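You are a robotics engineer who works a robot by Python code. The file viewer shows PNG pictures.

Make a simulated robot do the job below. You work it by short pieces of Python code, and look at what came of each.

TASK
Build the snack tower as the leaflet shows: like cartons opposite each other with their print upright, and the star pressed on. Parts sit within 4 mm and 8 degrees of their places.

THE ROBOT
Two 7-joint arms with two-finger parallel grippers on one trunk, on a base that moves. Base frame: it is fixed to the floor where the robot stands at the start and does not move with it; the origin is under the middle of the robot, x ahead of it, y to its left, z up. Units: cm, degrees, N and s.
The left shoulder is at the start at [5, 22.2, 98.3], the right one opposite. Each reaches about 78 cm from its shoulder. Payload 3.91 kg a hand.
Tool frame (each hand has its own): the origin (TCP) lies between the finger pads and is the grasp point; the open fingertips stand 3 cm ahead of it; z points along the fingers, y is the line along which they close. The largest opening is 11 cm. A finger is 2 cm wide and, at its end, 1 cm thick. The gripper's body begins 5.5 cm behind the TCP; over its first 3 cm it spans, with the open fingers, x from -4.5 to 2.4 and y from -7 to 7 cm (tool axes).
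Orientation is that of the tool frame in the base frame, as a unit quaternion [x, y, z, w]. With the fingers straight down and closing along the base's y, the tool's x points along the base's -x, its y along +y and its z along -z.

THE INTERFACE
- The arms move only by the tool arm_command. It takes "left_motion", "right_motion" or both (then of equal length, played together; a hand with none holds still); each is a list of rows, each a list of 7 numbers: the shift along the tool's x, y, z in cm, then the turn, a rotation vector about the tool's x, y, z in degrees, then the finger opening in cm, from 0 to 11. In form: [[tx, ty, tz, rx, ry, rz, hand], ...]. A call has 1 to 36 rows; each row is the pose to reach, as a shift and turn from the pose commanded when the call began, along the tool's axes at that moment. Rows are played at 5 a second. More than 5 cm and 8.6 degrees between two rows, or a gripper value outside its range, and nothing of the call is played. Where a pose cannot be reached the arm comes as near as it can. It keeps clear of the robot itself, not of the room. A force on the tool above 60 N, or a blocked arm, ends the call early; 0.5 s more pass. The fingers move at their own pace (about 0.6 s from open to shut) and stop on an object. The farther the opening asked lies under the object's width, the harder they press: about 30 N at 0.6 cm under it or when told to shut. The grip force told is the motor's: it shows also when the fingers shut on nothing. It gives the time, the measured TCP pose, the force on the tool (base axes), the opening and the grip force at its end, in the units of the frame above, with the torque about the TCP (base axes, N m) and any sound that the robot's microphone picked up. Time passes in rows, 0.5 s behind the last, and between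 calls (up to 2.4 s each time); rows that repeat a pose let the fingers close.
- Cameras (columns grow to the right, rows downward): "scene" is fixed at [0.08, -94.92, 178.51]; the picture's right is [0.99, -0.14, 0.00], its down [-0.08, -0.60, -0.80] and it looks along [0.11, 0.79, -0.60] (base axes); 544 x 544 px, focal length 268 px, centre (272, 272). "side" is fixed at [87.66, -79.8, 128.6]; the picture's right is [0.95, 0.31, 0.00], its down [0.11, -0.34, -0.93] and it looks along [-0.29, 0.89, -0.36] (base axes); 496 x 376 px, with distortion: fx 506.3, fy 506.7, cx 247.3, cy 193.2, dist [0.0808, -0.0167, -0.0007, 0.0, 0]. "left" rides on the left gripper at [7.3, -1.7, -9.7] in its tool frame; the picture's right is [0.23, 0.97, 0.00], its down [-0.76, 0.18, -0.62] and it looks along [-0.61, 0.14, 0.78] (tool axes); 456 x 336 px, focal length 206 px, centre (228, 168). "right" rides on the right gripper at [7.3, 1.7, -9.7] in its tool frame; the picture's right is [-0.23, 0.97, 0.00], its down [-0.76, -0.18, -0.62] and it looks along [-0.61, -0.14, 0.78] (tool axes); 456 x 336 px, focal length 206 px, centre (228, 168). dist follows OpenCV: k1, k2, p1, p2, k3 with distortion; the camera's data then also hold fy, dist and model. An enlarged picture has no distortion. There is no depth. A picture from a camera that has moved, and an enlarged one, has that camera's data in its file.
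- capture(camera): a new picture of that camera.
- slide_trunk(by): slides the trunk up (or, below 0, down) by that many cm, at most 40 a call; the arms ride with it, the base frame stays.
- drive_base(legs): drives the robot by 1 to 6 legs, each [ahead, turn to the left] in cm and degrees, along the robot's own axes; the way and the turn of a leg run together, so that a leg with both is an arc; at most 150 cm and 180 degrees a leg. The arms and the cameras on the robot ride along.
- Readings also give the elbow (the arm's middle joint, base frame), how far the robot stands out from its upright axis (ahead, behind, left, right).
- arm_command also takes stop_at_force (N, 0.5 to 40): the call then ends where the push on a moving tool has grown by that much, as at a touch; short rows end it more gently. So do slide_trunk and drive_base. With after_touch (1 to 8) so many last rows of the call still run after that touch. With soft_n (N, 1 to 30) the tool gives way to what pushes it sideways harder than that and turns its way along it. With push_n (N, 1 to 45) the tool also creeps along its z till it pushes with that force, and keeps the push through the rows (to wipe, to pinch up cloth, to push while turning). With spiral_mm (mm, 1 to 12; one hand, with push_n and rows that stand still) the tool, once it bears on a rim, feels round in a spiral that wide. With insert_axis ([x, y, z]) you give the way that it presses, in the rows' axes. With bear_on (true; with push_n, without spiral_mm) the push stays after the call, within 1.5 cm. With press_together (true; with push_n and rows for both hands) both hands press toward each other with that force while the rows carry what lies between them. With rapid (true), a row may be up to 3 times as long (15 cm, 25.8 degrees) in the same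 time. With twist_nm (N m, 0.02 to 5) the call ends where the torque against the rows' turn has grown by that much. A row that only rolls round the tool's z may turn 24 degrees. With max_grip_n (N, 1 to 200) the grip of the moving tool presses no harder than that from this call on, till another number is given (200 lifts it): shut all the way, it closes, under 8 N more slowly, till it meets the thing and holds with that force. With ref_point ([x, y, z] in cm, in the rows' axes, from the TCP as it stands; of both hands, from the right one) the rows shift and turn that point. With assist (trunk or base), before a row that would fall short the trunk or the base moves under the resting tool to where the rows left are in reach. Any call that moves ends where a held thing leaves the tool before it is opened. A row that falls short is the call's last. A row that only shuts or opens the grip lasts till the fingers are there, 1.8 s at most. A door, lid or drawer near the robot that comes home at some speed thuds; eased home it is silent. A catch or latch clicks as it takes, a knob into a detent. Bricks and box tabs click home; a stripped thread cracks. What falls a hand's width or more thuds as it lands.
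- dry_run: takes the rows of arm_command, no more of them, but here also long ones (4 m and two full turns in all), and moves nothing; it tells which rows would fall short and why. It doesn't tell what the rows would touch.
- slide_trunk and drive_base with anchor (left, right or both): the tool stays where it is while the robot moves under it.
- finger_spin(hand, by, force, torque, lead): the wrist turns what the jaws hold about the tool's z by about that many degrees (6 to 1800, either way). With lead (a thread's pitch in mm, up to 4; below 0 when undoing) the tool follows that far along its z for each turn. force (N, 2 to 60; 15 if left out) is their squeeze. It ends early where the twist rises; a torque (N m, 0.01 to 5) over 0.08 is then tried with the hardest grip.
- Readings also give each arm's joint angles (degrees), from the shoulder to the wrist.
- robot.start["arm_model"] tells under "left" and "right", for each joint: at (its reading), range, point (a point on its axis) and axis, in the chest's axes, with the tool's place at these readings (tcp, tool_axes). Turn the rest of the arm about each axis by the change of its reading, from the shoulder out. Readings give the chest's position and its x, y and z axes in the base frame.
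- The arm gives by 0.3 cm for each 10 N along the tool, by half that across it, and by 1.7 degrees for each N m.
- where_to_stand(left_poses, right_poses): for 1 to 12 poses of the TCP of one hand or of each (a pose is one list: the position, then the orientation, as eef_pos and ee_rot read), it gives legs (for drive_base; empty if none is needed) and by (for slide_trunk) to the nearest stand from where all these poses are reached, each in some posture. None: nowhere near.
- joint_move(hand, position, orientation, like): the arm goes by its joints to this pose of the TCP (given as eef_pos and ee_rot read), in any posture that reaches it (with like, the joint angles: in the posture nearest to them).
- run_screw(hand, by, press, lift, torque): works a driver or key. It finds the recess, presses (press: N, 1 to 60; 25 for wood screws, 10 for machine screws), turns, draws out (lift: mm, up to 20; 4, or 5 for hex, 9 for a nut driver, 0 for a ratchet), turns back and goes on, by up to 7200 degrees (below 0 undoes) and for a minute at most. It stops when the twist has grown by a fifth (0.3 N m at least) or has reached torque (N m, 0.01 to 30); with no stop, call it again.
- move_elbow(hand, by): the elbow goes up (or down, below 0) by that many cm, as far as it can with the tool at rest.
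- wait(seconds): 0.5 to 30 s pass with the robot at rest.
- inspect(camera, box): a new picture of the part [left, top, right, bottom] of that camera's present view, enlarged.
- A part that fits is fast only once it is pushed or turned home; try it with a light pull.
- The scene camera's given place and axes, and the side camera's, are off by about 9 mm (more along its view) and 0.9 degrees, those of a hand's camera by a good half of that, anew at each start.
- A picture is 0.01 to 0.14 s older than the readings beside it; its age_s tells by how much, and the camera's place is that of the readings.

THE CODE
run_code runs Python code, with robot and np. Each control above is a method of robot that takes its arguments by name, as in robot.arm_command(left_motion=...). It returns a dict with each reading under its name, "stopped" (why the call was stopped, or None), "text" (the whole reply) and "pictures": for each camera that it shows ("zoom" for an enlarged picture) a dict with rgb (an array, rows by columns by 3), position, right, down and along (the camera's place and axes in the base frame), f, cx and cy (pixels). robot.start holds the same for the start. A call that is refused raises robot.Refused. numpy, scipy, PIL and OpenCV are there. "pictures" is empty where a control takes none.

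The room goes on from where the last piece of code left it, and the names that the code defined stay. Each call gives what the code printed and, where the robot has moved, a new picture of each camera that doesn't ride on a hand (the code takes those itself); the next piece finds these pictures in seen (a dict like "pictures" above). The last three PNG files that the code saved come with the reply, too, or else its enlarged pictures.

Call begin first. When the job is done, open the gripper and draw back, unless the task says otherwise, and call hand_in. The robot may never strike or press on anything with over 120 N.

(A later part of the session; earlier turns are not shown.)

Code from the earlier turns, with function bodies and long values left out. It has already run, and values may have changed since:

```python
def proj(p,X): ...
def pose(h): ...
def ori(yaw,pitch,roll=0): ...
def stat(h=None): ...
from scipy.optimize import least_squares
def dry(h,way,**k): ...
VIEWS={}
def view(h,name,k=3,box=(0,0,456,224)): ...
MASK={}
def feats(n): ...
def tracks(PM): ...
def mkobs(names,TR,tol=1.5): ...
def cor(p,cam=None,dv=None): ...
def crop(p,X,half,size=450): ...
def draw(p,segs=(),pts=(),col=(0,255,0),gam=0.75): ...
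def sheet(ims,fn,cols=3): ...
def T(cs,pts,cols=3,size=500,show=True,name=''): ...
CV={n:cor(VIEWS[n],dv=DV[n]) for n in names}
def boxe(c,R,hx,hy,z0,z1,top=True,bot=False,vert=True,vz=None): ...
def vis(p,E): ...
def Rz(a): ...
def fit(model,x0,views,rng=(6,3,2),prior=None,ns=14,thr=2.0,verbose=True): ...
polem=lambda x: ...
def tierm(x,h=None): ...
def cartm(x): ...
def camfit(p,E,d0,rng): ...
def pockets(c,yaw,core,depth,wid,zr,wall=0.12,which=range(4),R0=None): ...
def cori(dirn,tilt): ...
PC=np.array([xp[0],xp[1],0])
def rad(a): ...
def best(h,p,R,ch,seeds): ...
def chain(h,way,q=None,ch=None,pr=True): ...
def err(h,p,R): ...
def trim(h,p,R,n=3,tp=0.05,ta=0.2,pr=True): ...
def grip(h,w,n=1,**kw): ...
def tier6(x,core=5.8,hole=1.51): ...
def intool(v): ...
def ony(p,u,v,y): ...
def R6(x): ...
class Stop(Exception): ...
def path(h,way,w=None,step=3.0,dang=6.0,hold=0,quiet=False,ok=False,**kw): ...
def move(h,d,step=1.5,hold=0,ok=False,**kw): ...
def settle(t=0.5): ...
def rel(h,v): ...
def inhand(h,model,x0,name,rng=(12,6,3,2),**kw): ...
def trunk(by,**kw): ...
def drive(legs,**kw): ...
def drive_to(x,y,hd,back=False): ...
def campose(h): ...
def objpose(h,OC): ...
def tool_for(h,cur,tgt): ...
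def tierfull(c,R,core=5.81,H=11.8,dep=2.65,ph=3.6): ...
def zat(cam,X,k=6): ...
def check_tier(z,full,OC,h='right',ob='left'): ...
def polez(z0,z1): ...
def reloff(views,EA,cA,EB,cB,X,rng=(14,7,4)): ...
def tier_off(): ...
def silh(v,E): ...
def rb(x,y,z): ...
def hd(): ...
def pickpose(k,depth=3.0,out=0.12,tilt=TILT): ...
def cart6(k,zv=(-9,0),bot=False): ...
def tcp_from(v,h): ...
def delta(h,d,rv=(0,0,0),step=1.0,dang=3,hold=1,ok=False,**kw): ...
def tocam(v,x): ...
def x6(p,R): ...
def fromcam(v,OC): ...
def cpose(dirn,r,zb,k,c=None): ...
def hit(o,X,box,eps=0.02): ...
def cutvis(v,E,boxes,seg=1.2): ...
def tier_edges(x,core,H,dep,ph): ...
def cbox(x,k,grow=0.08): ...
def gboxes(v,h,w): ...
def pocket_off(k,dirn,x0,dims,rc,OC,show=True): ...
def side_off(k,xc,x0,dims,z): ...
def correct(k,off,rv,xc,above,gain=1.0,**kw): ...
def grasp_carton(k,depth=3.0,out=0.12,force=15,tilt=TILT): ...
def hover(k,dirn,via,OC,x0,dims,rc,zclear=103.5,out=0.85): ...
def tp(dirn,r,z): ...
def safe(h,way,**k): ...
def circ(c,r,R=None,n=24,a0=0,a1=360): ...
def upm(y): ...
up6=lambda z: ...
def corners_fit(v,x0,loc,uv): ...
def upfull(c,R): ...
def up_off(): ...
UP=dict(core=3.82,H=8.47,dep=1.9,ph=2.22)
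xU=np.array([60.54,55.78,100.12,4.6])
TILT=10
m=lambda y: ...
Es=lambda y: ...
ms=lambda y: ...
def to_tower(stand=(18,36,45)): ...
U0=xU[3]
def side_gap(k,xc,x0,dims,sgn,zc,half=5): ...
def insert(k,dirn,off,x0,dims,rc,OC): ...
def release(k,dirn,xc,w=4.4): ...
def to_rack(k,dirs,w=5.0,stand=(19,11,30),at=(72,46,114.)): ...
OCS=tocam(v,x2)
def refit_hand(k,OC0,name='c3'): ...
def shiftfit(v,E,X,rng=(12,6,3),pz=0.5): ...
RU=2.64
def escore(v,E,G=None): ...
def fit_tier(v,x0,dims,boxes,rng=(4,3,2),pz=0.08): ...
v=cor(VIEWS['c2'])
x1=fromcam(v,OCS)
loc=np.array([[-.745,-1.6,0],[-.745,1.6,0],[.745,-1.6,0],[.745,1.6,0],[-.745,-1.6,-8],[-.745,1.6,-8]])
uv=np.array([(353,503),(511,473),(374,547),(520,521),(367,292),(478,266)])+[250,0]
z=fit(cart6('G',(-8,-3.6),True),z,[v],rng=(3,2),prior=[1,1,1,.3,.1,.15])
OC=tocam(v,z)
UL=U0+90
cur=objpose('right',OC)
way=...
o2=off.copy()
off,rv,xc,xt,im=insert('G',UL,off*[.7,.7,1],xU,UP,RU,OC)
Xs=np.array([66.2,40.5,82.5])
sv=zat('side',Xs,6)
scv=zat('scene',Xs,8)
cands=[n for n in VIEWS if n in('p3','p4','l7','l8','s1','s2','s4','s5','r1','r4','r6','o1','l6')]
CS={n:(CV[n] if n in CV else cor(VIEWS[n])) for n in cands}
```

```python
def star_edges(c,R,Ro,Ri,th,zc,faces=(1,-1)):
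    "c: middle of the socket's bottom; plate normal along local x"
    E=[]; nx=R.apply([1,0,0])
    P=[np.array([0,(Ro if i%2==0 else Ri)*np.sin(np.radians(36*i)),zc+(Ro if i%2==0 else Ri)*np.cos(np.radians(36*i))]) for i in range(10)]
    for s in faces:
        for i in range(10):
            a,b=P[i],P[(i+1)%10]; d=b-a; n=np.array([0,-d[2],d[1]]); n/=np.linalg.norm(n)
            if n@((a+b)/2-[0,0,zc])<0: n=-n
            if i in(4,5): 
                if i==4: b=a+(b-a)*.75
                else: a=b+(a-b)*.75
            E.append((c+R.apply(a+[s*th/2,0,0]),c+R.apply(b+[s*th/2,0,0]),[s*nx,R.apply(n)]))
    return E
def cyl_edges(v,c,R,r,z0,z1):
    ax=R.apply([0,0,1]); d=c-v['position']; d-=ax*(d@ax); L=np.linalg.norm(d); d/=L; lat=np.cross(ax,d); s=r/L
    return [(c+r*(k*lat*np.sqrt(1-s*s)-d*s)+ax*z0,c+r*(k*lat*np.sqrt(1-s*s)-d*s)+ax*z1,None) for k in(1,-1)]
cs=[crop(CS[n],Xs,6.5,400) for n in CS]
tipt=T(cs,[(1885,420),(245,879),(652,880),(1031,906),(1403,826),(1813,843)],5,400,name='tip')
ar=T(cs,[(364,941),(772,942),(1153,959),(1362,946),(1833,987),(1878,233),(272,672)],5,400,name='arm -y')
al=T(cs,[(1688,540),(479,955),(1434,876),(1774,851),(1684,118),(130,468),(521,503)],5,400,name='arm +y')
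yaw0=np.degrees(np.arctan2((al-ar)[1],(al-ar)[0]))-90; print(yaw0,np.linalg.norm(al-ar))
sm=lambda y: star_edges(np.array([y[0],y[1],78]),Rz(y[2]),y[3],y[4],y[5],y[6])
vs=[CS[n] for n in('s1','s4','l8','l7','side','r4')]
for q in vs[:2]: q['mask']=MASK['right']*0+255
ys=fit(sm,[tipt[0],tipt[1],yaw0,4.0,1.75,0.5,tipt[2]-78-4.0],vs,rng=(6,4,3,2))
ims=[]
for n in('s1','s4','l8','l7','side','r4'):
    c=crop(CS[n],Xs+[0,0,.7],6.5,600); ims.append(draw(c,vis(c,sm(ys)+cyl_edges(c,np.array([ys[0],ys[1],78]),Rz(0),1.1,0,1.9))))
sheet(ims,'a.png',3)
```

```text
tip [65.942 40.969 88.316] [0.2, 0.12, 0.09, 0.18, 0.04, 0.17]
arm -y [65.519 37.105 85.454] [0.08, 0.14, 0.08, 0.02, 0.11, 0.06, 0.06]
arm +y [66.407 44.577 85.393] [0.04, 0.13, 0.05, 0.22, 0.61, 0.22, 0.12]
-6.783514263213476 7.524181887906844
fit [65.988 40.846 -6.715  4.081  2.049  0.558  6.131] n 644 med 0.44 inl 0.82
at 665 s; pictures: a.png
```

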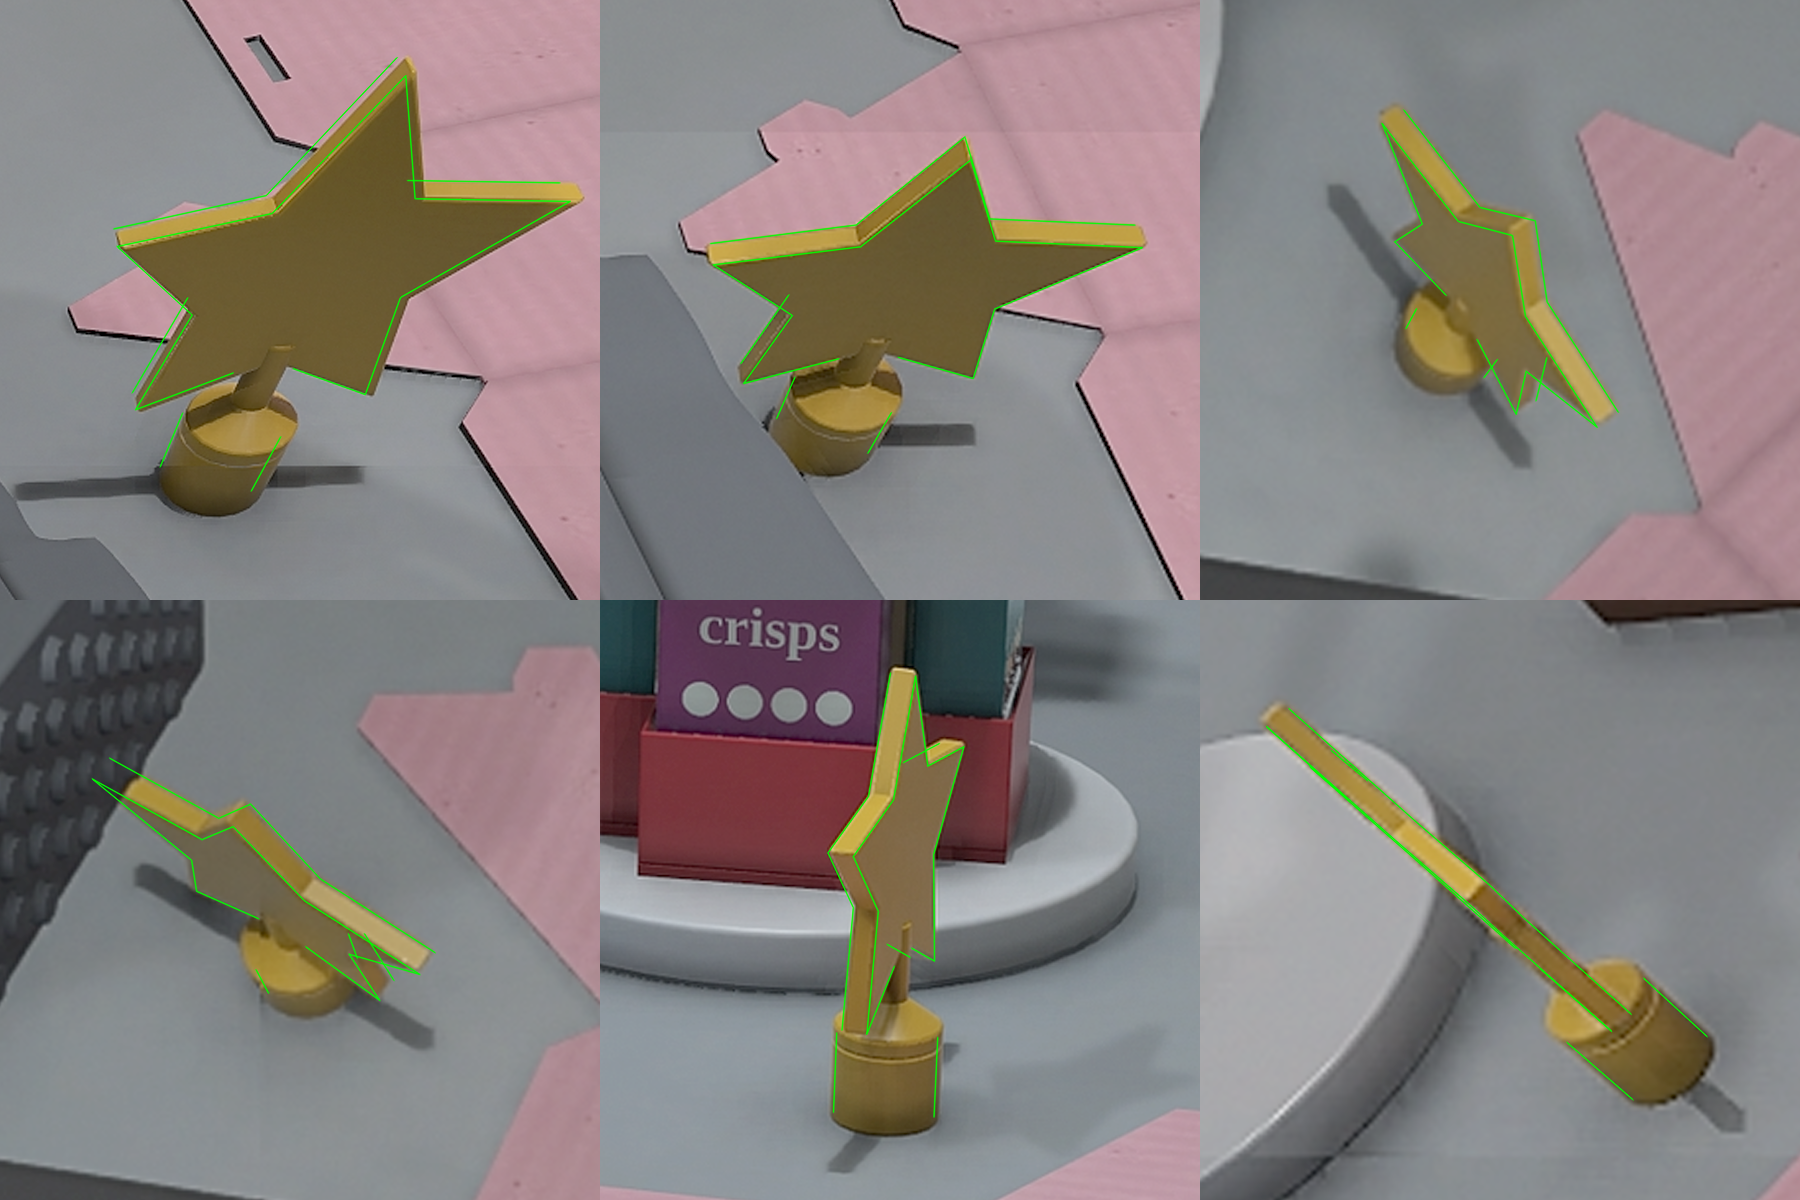

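```python
SD=dict(Ro=4.08,Ri=2.05,th=0.55,zc=6.13)
Rs=cori(270+ys[2],0); ps=np.array([ys[0],ys[1],86.1])
safe('right',[([60,62.5,113],cori(UL,TILT)),([62,54,114],cori(180,5))],dang=7,quiet=True,w=4.0)
safe('right',[([65,42,112],Rs),(ps+[0,0,7.5],Rs)],dang=7,step=2.5,hold=2)
v=cor(view('right','z1'))
def star6(z,v=None):
    c=np.array(z[:3]); R=R6(z); return star_edges(c,R,**SD)+(cyl_edges(v,c,R,1.19,0.1,1.5) if v is not None else [])
z0=np.array([ys[0],ys[1],78,ys[2],0,0])
zs=fit(lambda z:star6(z,v),z0,[v],rng=(10,6,3,2),prior=[1,1,.05,3,.01,.01]); print(zs-z0)
sheet([draw(v,vis(v,star6(zs,v)))],'a.png',1)
```

```text
right at [66.07 41.07 93.6 ] err [0.082 0.224 0.   ] [ 0.24 -0.1  -0.18] F [0.1, 0.7, -0.2] w 3.95 g 0.1 J [81.0, 59.6, -94.2, 75.2, 88.6, -77.1, -53.2]  
fit [66.022 41.125 77.943 -6.122  0.     0.56 ] n 156 med 0.54 inl 0.76
[ 0.034  0.279 -0.057  0.593  0.     0.56 ]
at 673 s; pictures: scene, side, a.png
```

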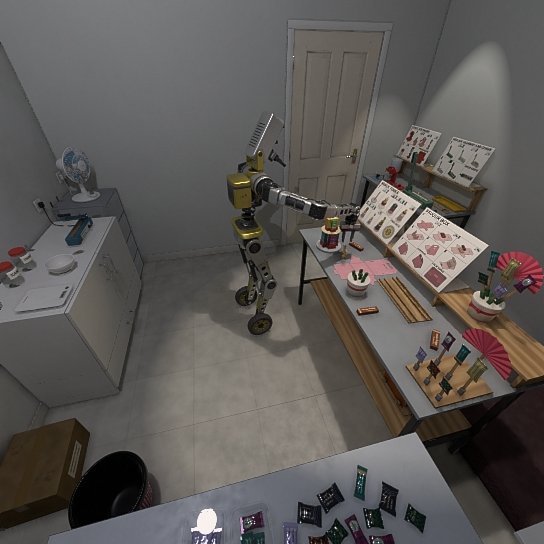

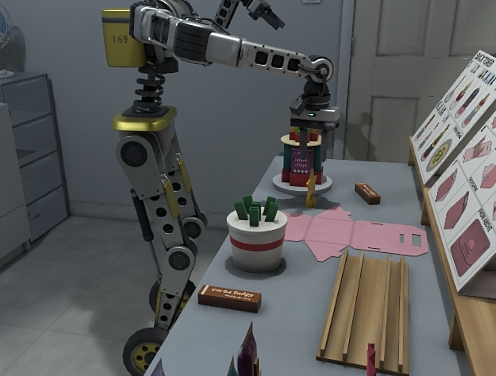

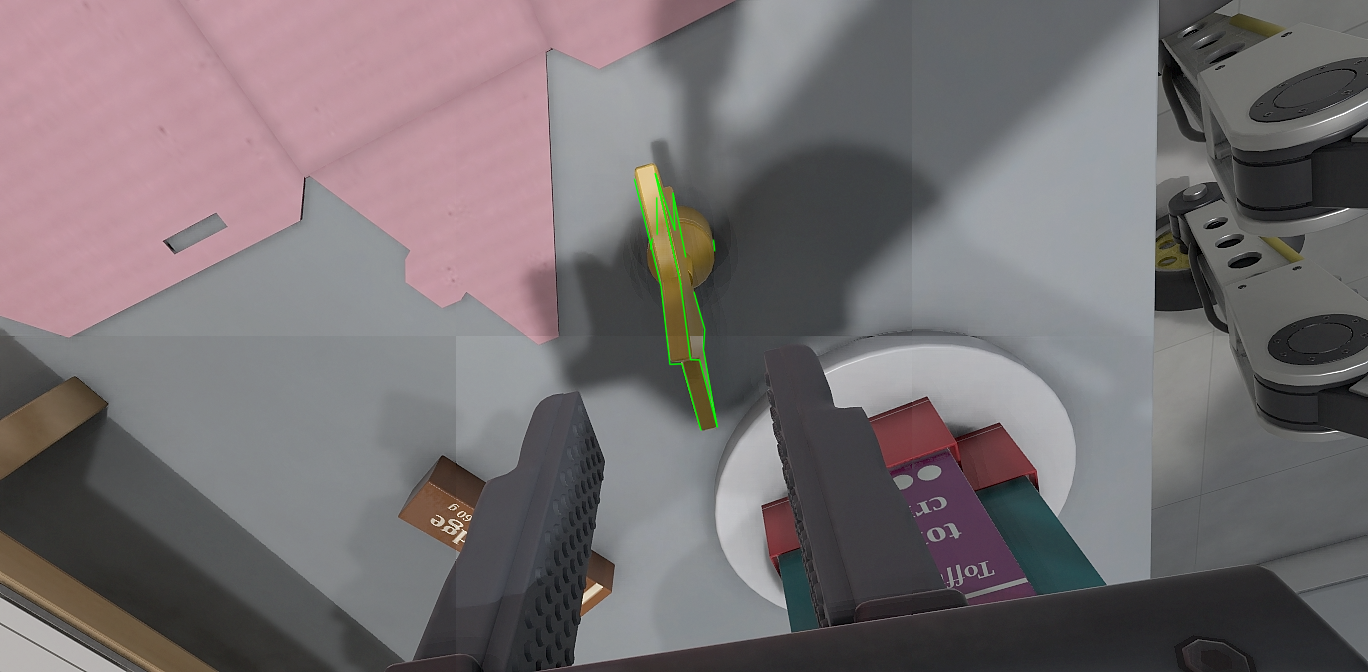

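```python
P,Q=tcp_from(v,'right'); Rs=cori(270-6.5,0)
tgt=np.array([66.05,40.87,86.1])
delta('right',tgt-P,np.degrees((Rs*Q.inv()).as_rotvec()),step=0.6,hold=2,stop_at_force=2.5)
grip('right',1.6,2)
v=cor(view('right','z2')); sv=crop(zat('side',Xs+[0,0,1.5],6),Xs+[0,0,1.5],7,672)
sheet([draw(v)[:,250:1150],draw(sv)],'a.png',2)
```

```text
right by [ 0.02 -0.21 -7.53] [-0.08  0.2   0.4 ] at [66.12 40.75 86.05] F [-0.4, 1.0, 0.3] w 3.95  
right grip w 1.66 g 0.2 F [0.0, -0.2, 0.0] p [66.12, 40.76, 86.04] None
at 678 s; pictures: scene, side, a.png
```

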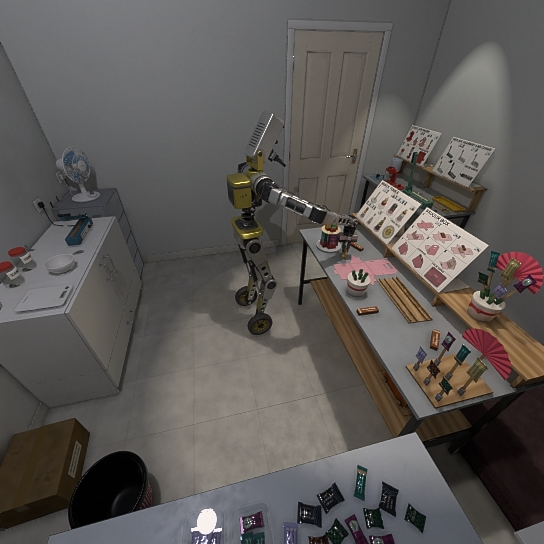

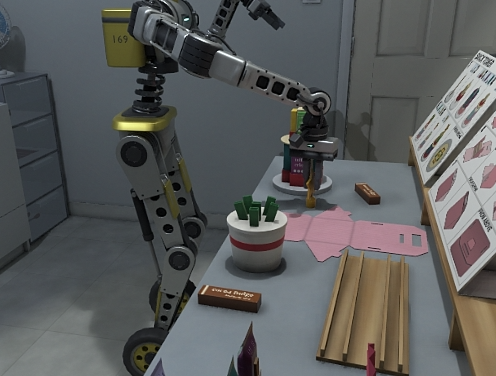

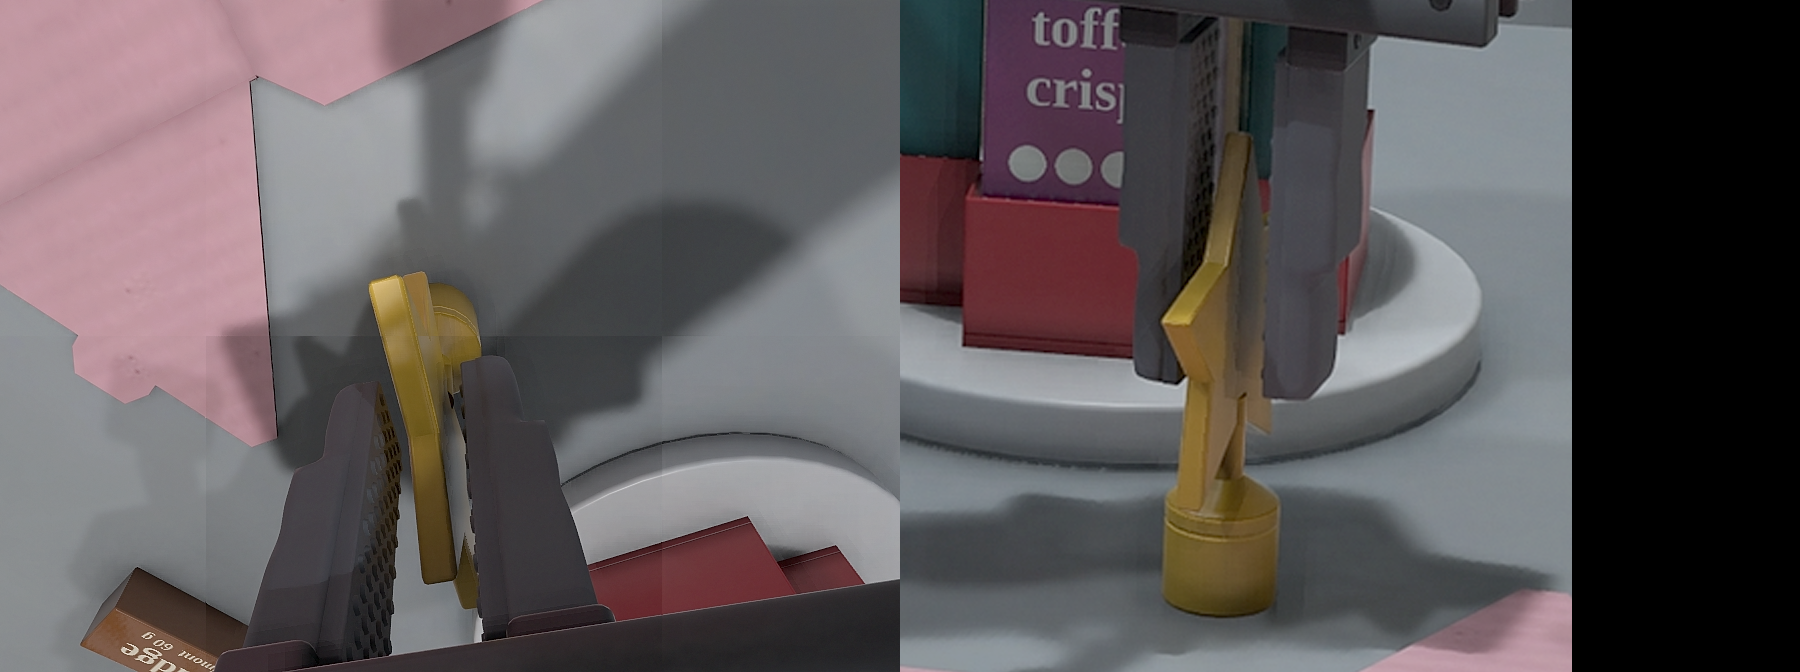

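```python
grip('right',0,6,max_grip_n=30)
delta('right',[0,0,3],step=0.6,hold=2)
v=cor(view('right','z3')); P,Q=tcp_from(v,'right')
sv=crop(zat('side',Xs+[0,0,4],6),Xs+[0,0,4],7,672)
z0=np.r_[P+[-0.06,0,-8.1],-6.5,0,0]
zs=fit(lambda z:star6(z,sv),z0,[sv],rng=(8,5,3,2),prior=[1,.02,1,.3,.05,1]); print(zs-z0)
sheet([draw(v,vis(v,star6(zs,v)))[:,250:1150],draw(sv,vis(sv,star6(zs,sv)))],'a.png',2)
delta('right',[0,0,22],step=1.2,hold=0)
way=[([44,100,112],ori(0,25)),([44,86,104],ori(-10,0)),([40,72,99],ori(-12,-20))]
print(dry('left',way)); o=chain('left',way)
```

```text
right grip w 0.55 g 30.1 F [0.4, 0.5, 0.5] p [66.12, 40.76, 86.03] None
right by [0. 0. 3.] [0. 0. 0.] at [66.18 40.86 89.12] F [0.1, -0.4, 0.0] w 0.55  
fit [66.23  40.801 81.085 -5.729 -0.68  -0.641] n 164 med 0.73 inl 0.68
[ 0.081 -0.015  0.084  0.771 -0.68  -0.641]
right by [ 0.  0. 22.] [0. 0. 0.] at [ 66.1   40.84 111.07] F [0.4, 1.0, 0.7] w 0.55  
left hand would fall short: row 2, 3, 4, 5, 6 (row 2: joint 4 at its end (1 is at the shoulder); short by 7.7 cm and 6.0 degrees; another posture of the arm reaches the last pose; with assist the robot looks for a place from which the rows are in reach)
[  15.   24.    3.  141. -147.   88.   10.] 2.44 elb [ 14. 106.  96.] wr [ 29. 102. 121.]
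[ -24.    0.  -17.  137. -161.   27.  -24.] 0.0 elb [-2. 89. 94.] wr [ 25.  89. 104.]
[ -40.  -20.  -25.  111.  -51.   33. -159.] 0.01 elb [ -5.  77. 100.] wr [23. 76. 93.]
at 685 s; pictures: scene, side, a.png
```

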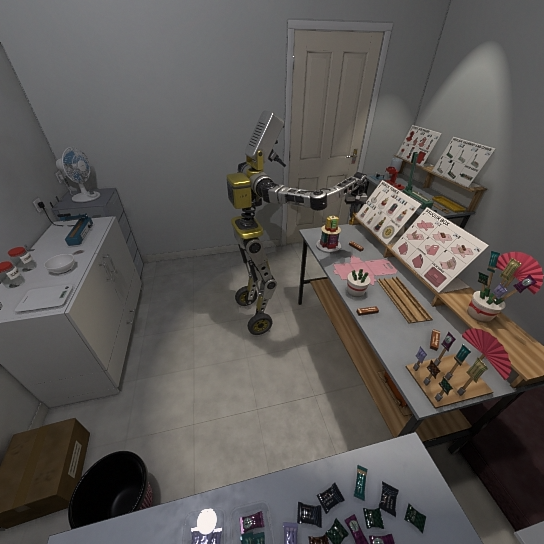

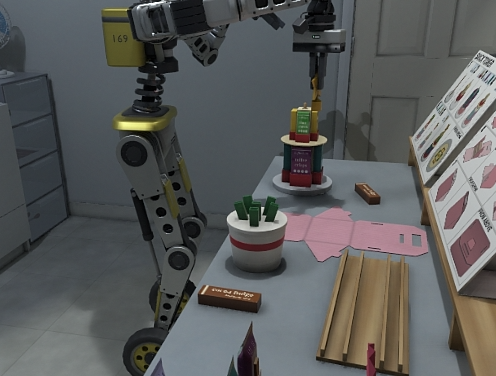

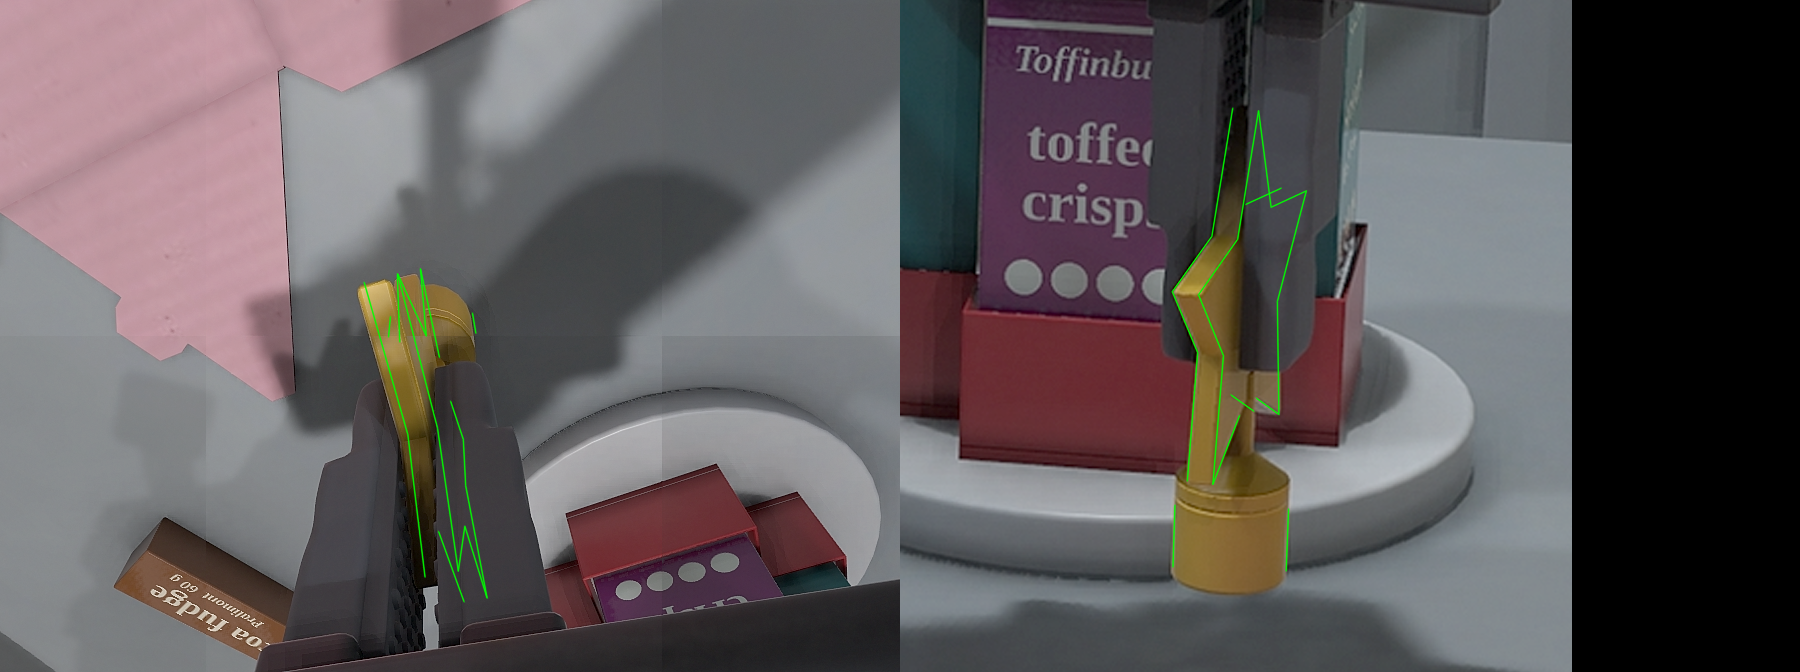

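```python
delta('right',[-2,0,2.5],step=1.2,hold=0)
drive_to(3,54,22,back=True); stat()
way=[([36,98,112],ori(5,30)),([42,86,104],ori(-8,2)),([40,72,98],ori(-12,-20))]
print(dry('left',way)); o=chain('left',way)
Rt=cori(270+U0,0)
print(dry('right',[(PC+[0,0,112.5],Rt),(PC+[0,0,108],Rt)])); o=chain('right',[(PC+[0,0,112.5],Rt),(PC+[0,0,108],Rt)])
```

```text
right by [-2.   0.   2.5] [0. 0. 0.] at [ 64.12  40.67 113.51] F [0.7, 0.5, -0.1] w 0.55  
base [8.24, 68.98, 71.9] chest [8.54, 68.99, 121.86] L [-15.99, 116.82, 119.42] R [62.01, 101.31, 113.47] w 11.01 0.55 None
base [3.46, 54.03, 72.1] chest [3.49, 54.09, 121.88] L [-20.9, 101.94, 119.44] R [57.07, 86.22, 113.44] w 11.01 0.55 None
base [3.77, 54.23, 21.6] chest [3.5, 54.13, 121.88] L [24.61, 103.49, 119.31] R [62.49, 33.77, 113.45] w 11.01 0.55 None
left p [ 24.61 103.49 119.31] q [ 0.901  0.096  0.42  -0.043] F [-0.4, -0.2, -0.1] w 11.01 g 0.0 J [11.7, 57.0, 36.5, 131.4, -106.4, 99.6, 13.8] elb [-5.37, 102.05, 107.38]
right p [ 62.49  33.77 113.45] q [ 0.715 -0.699  0.    -0.002] F [0.6, 0.9, 0.6] w 0.55 g 30.3 J [100.9, 62.5, -85.5, 80.4, 92.7, -104.7, -51.2] elb [39.95, 17.3, 124.98]
base [3.77, 54.23, 21.6] chest [3.5, 54.13, 121.88] out [53.3, 29.3, 54.8, 53.6] stopped None t 693.9
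every row is in reach
[  14.   41.    9.  131. -131.   78.    9.] 0.0 elb [ -1.  98. 101.] wr [ 20.  97. 122.]
[  -2.   26.  -10.  123. -139.   26.  -12.] 0.0 elb [-4. 89. 95.] wr [ 23.  89. 105.]
[  -7.   19.  -36.  108. -154.  -21.  -16.] 0.0 elb [-5. 84. 93.] wr [23. 76. 92.]
every row is in reach
[  99.   32.  -86.   72.   94. -101.  -32.] 0.0 elb [ 46.  32. 126.] wr [ 61.  56. 131.]
[ 94.  33. -87.  75.  92. -96. -32.] 0.0 elb [ 46.  31. 124.] wr [ 61.  56. 127.]
at 694 s; pictures: scene, side
```

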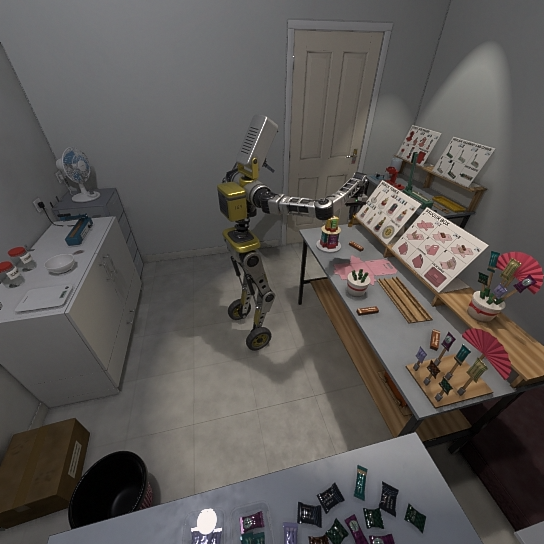

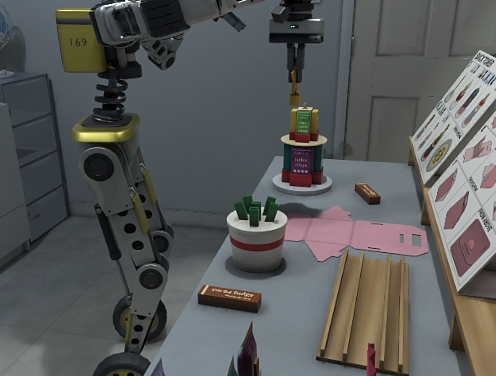

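```python
safe('left',way[:2]+[([42,68,98],ori(-10,-20))],hold=2)
safe('right',[(PC+[0,0,113.5],Rt),(PC+[0,0,111.4],Rt)],step=1.5,hold=2)
X=PC+[0,0,104.5]
lv=crop(zat('left',X,3),X,9,900); sv=crop(zat('side',X,6),X,9,900)
P,Q=pose('right'); z0=np.r_[P+[0,0,-8.1],U0,0,0]
sheet([draw(c,vis(c,star6(z0,c)),gam=0.6) for c in(lv,sv)],'a.png',2)
```

```text
left at [42.07 67.9  98.07] err [ 0.07 -0.1   0.07] [0.1  0.05 0.13] F [0.3, 0.9, 0.2] w 11.01 g 0.1 J [-3.3, 13.6, -42.4, 103.7, -139.4, -21.6, -35.3]  
right at [ 60.64  55.84 111.51] err [0.091 0.037 0.11 ] [-0.16 -0.01  0.02] F [0.8, -0.5, -1.2] w 0.55 g 29.8 J [97.9, 32.2, -86.2, 72.6, 93.9, -99.8, -32.2]
at 702 s; pictures: scene, side, a.png
```

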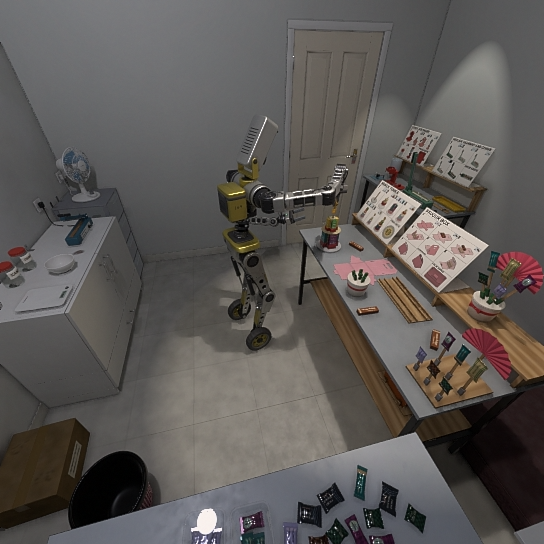

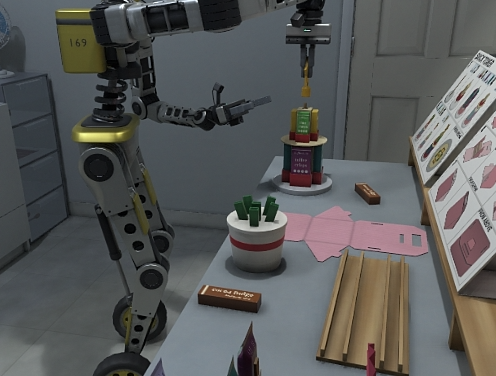

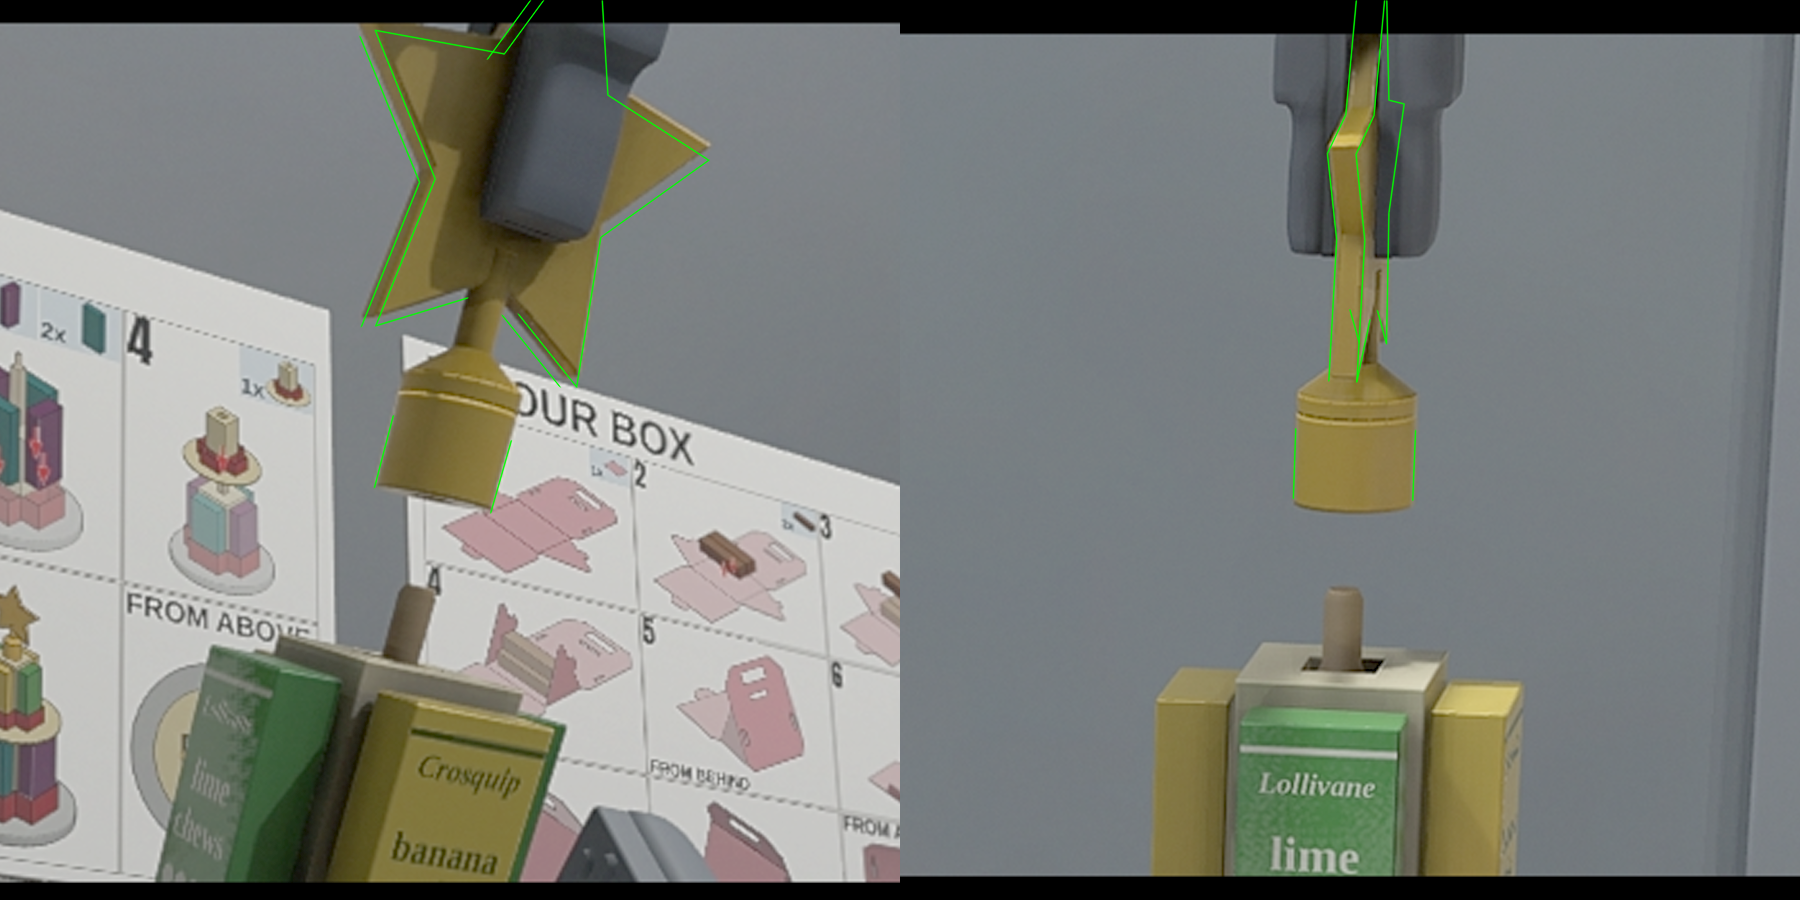

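```python
def star_off(zb=None,peg=(100.3,101.5)):
    P,Q=pose('right'); c=P+[0,0,-8.1]; X=PC+[0,0,102]
    vs=[crop(zat('left',X,6),X,4,800),crop(zat('side',X,6),X,4,800)]; A=[];b=[];ims=[];zb=[]
    for v in vs:
        ea=cyl_edges(v,c,Rz(0),1.2,0.25,1.6); eb=cyl_edges(v,PC,Rz(0),0.395,*peg)
        lat,xb=shiftfit(v,eb,X,(25,12,6,4),0.001); _,xa=shiftfit(v,[(p+lat*xb[0],q+lat*xb[0],None) for p,q,_ in ea],X,(25,12,6,4),0.001)
        A.append(lat[:2]); b.append(lat[:2]@(c-PC)[:2]+xa[0])
        ims.append(draw(v,[(p+lat*(xa[0]+xb[0]),q+lat*(xa[0]+xb[0])) for p,q,_ in ea]+[(p+lat*xb[0],q+lat*xb[0]) for p,q,_ in eb],gam=0.6))
    sheet(ims,'a.png',2); o=np.linalg.solve(np.array(A),np.array(b)); print('socket off',o,'bottom about',c[2]); return o
lv=crop(zat('left',PC+[0,0,108],3),PC+[0,0,108],7,800); sv=crop(zat('side',PC+[0,0,108],6),PC+[0,0,108],7,800)
P,Q=pose('right'); fb=[(P+Q.apply([0,s*0.9,-1.5]),Q,(1.15,0.7,4.6)) for s in(1,-1)]
for c in (lv,sv):
    z0=np.r_[P+[0,0,-8.0],U0,0,0]; S_=cutvis(c,star6(z0,c),fb); Ri=R6(z0).inv()
    A_=Ri.apply(np.array([s[0] for s in S_])-z0[:3]); B_=Ri.apply(np.array([s[1] for s in S_])-z0[:3])
    zs=fit(lambda z:[(a,b,None) for a,b in zip(R6(z).apply(A_)+z[:3],R6(z).apply(B_)+z[:3])],z0,[c],rng=(12,6,3),prior=[.3,.3,1,2,2,2])
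o=star_off()
```

```text
fit [ 60.261  55.986 103.553   5.124  -0.289   1.402] n 280 med 0.52 inl 0.66
fit [ 60.447  56.83  103.609   6.984   5.56    0.328] n 184 med 0.74 inl 0.64
socket off [0.054 0.218] bottom about 103.41000000000001
at 702 s; pictures: a.png
```

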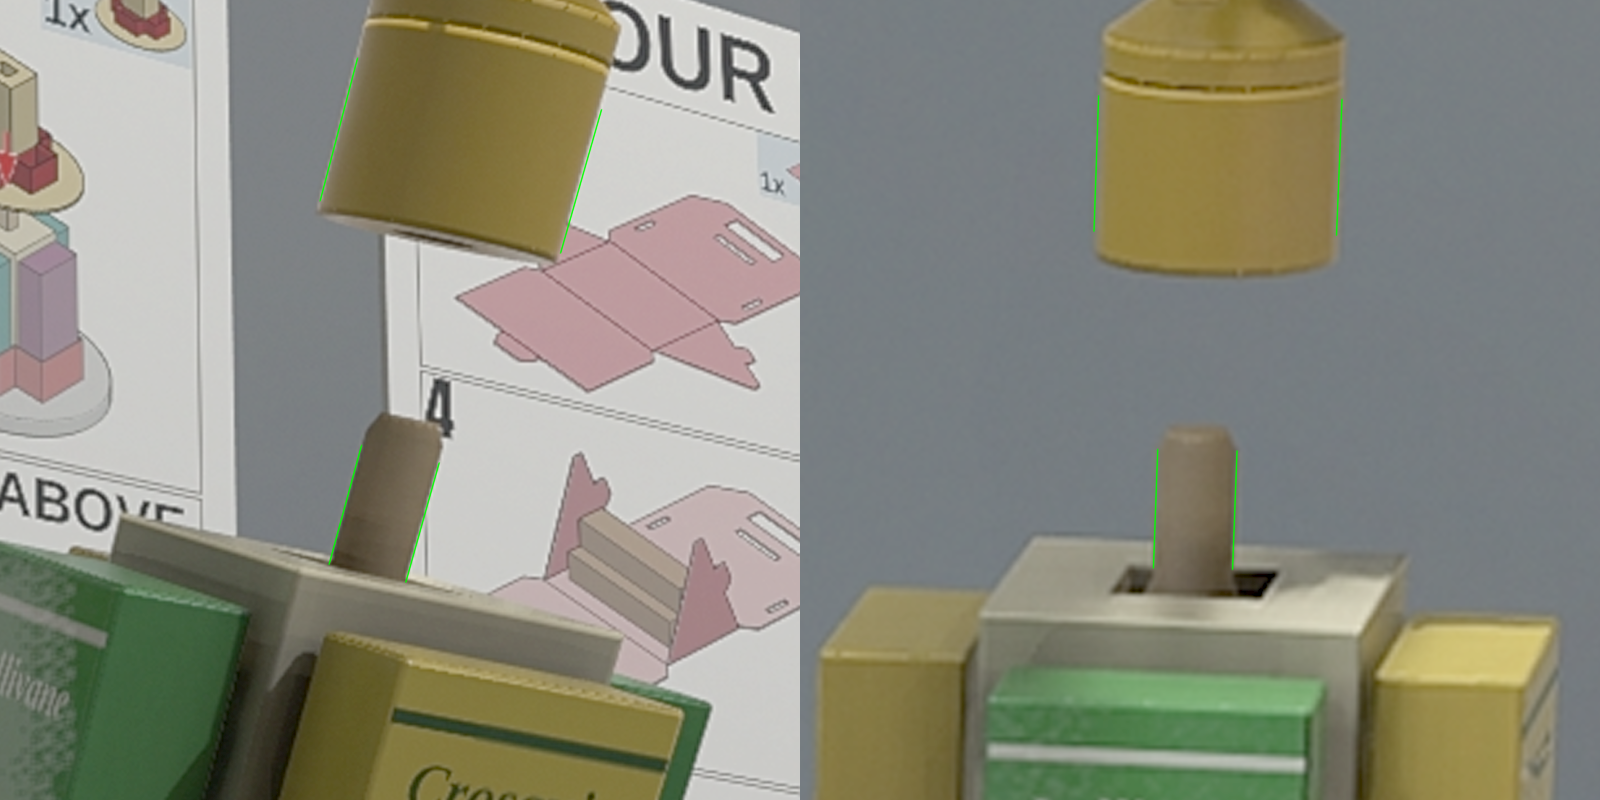

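```python
print(stat())
o=star_off()
print(o)
```

```text
left p [42.07 67.88 98.06] q [ 0.571 -0.051  0.816  0.071] F [0.4, 0.4, 0.4] w 11.01 g 0.1 J [-3.4, 13.6, -42.3, 103.8, -139.4, -21.4, -35.4] elb [-2.21, 81.88, 92.31]
right p [ 60.64  55.84 111.51] q [ 0.735 -0.678  0.001  0.001] F [0.8, -0.5, -1.2] w 0.55 g 29.8 J [97.9, 32.2, -86.2, 72.6, 93.9, -99.8, -32.2] elb [45.61, 31.53, 125.53]
base [3.77, 54.22, 21.6] chest [3.6, 54.03, 121.77] out [59.8, 29.3, 34.4, 42.9] stopped None t 702.0
None
socket off [0.059 0.216] bottom about 103.41000000000001
[0.059 0.216]
at 702 s; pictures: a.png
```

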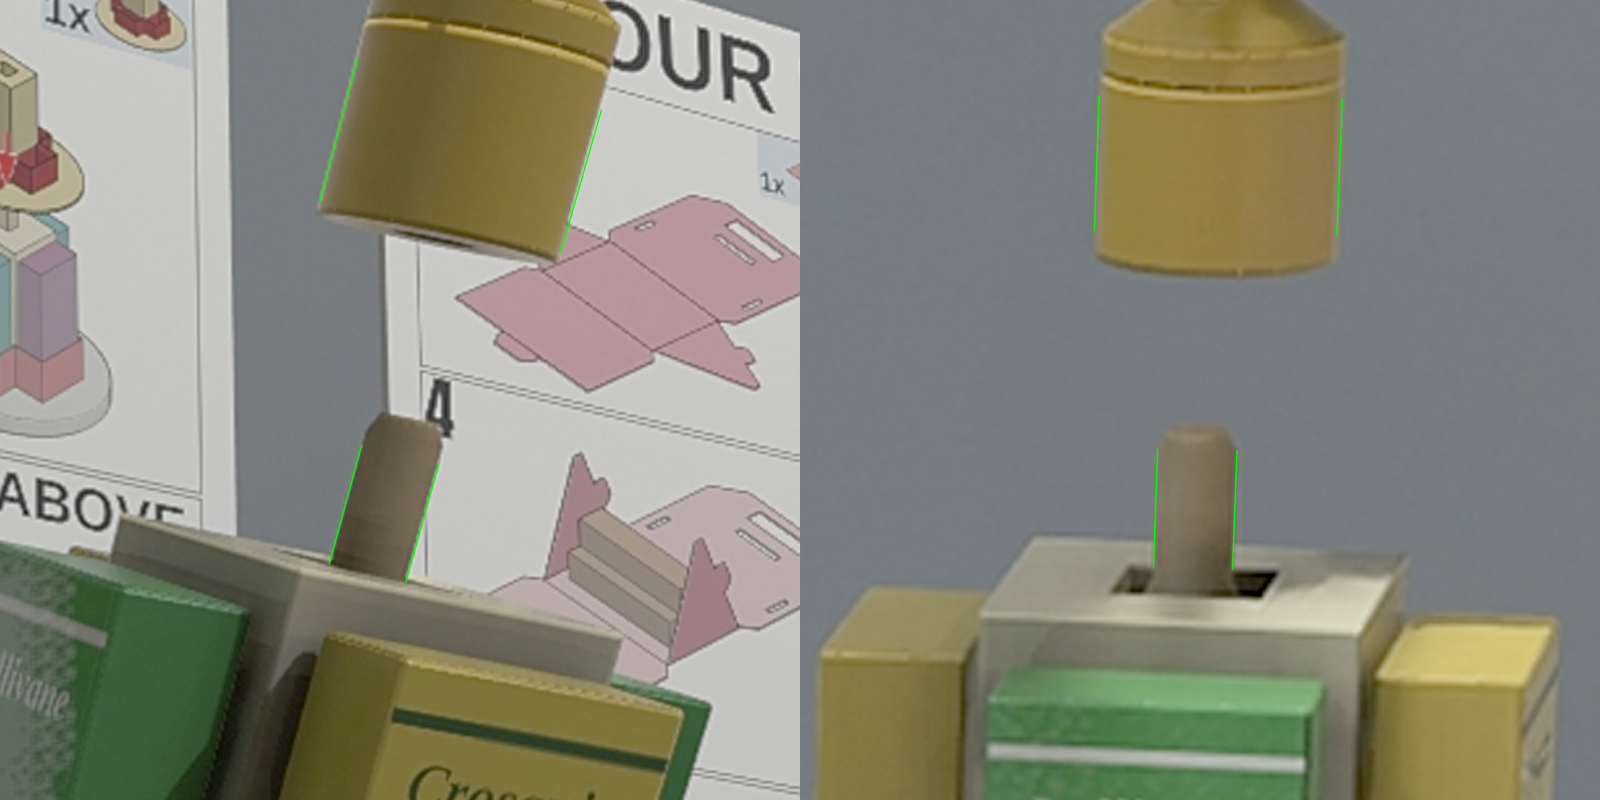

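```python
delta('right',[-o[0],-o[1],-1.1],hold=2)
stat()
o=star_off()
```

```text
right by [-0.06 -0.22 -1.1 ] [0. 0. 0.] at [ 60.46  55.71 110.43] F [0.5, 0.5, -0.4] w 0.55  
left p [42.07 67.88 98.06] q [ 0.571 -0.051  0.816  0.071] F [0.4, 0.8, -0.5] w 11.01 g 0.2 J [-3.4, 13.6, -42.3, 103.9, -139.4, -21.4, -35.4] elb [-2.21, 81.88, 92.31]
right p [ 60.46  55.71 110.43] q [ 0.735 -0.678  0.001  0.001] F [0.5, 0.5, -0.4] w 0.55 g 29.9 J [96.8, 33.0, -86.3, 73.9, 93.4, -98.8, -31.8] elb [45.79, 31.32, 124.88]
base [3.77, 54.22, 21.6] chest [3.6, 54.03, 121.77] out [59.6, 29.3, 34.4, 43.2] stopped None t 702.9
socket off [-0.056  0.046] bottom about 102.33000000000001
at 703 s; pictures: scene, side, a.png
```

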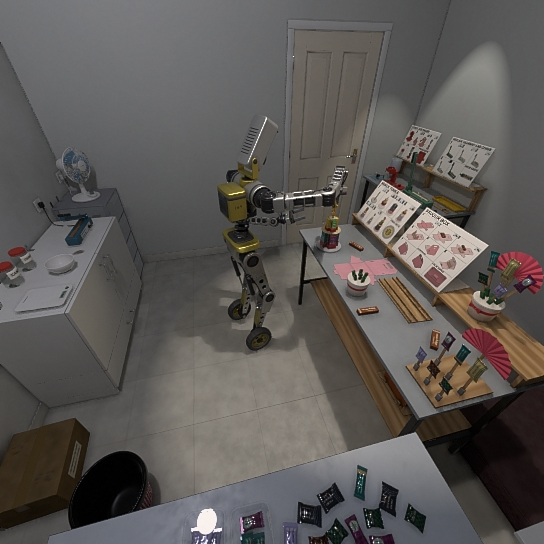

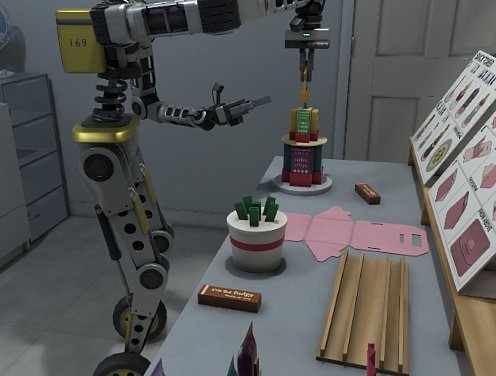

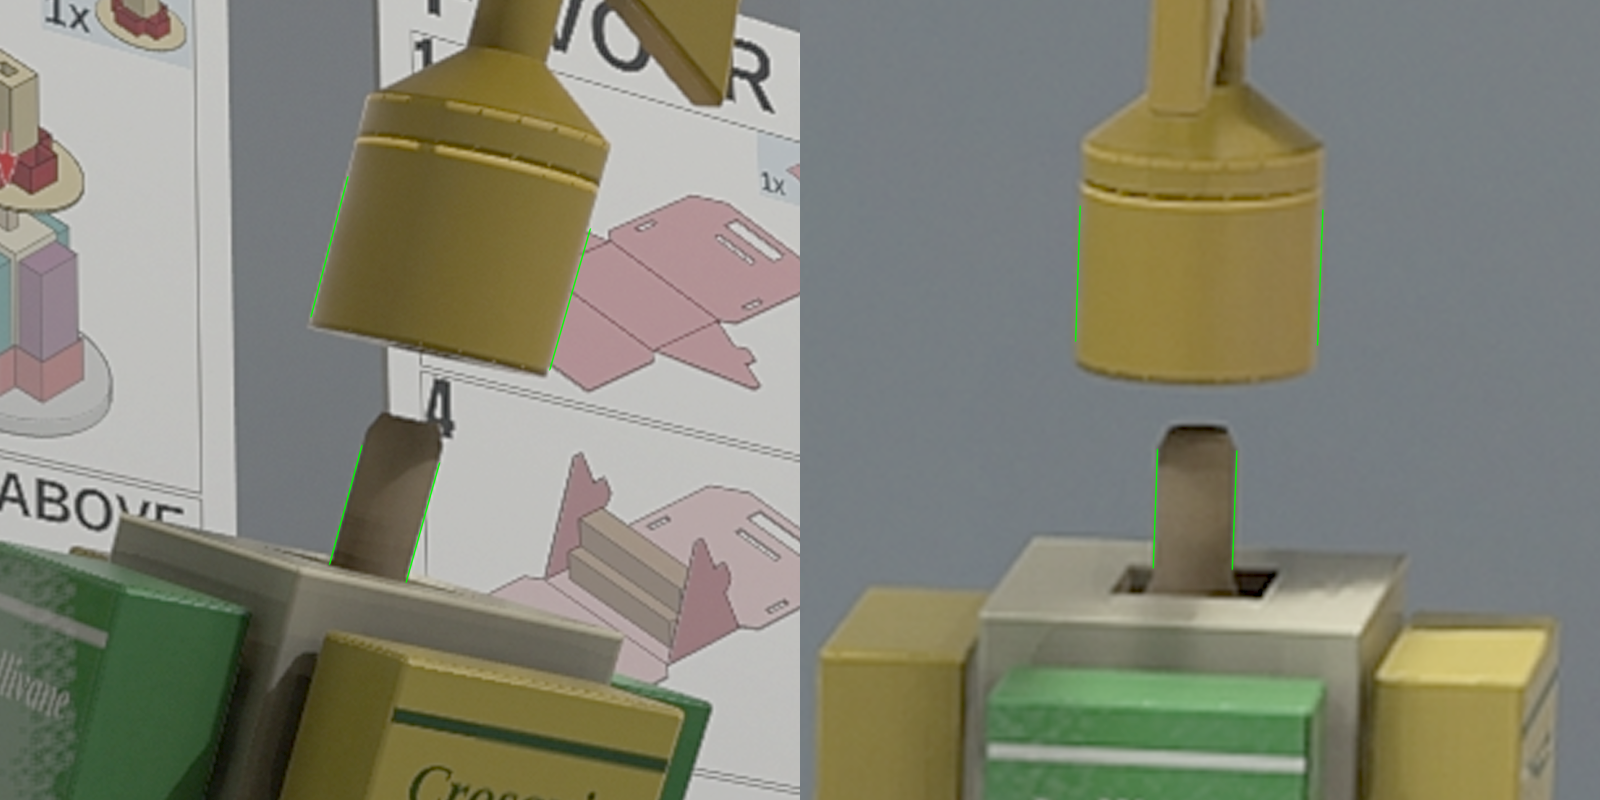

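```python
delta('right',[-o[0]*0.8,-o[1]*0.8,-0.3],hold=3)
o=star_off()
```

```text
right by [ 0.05 -0.04 -0.3 ] [0. 0. 0.] at [ 60.62  55.67 109.89] F [-0.4, -0.3, 0.1] w 0.55  
socket off [0.044 0.028] bottom about 101.79
at 704 s; pictures: scene, side, a.png
```

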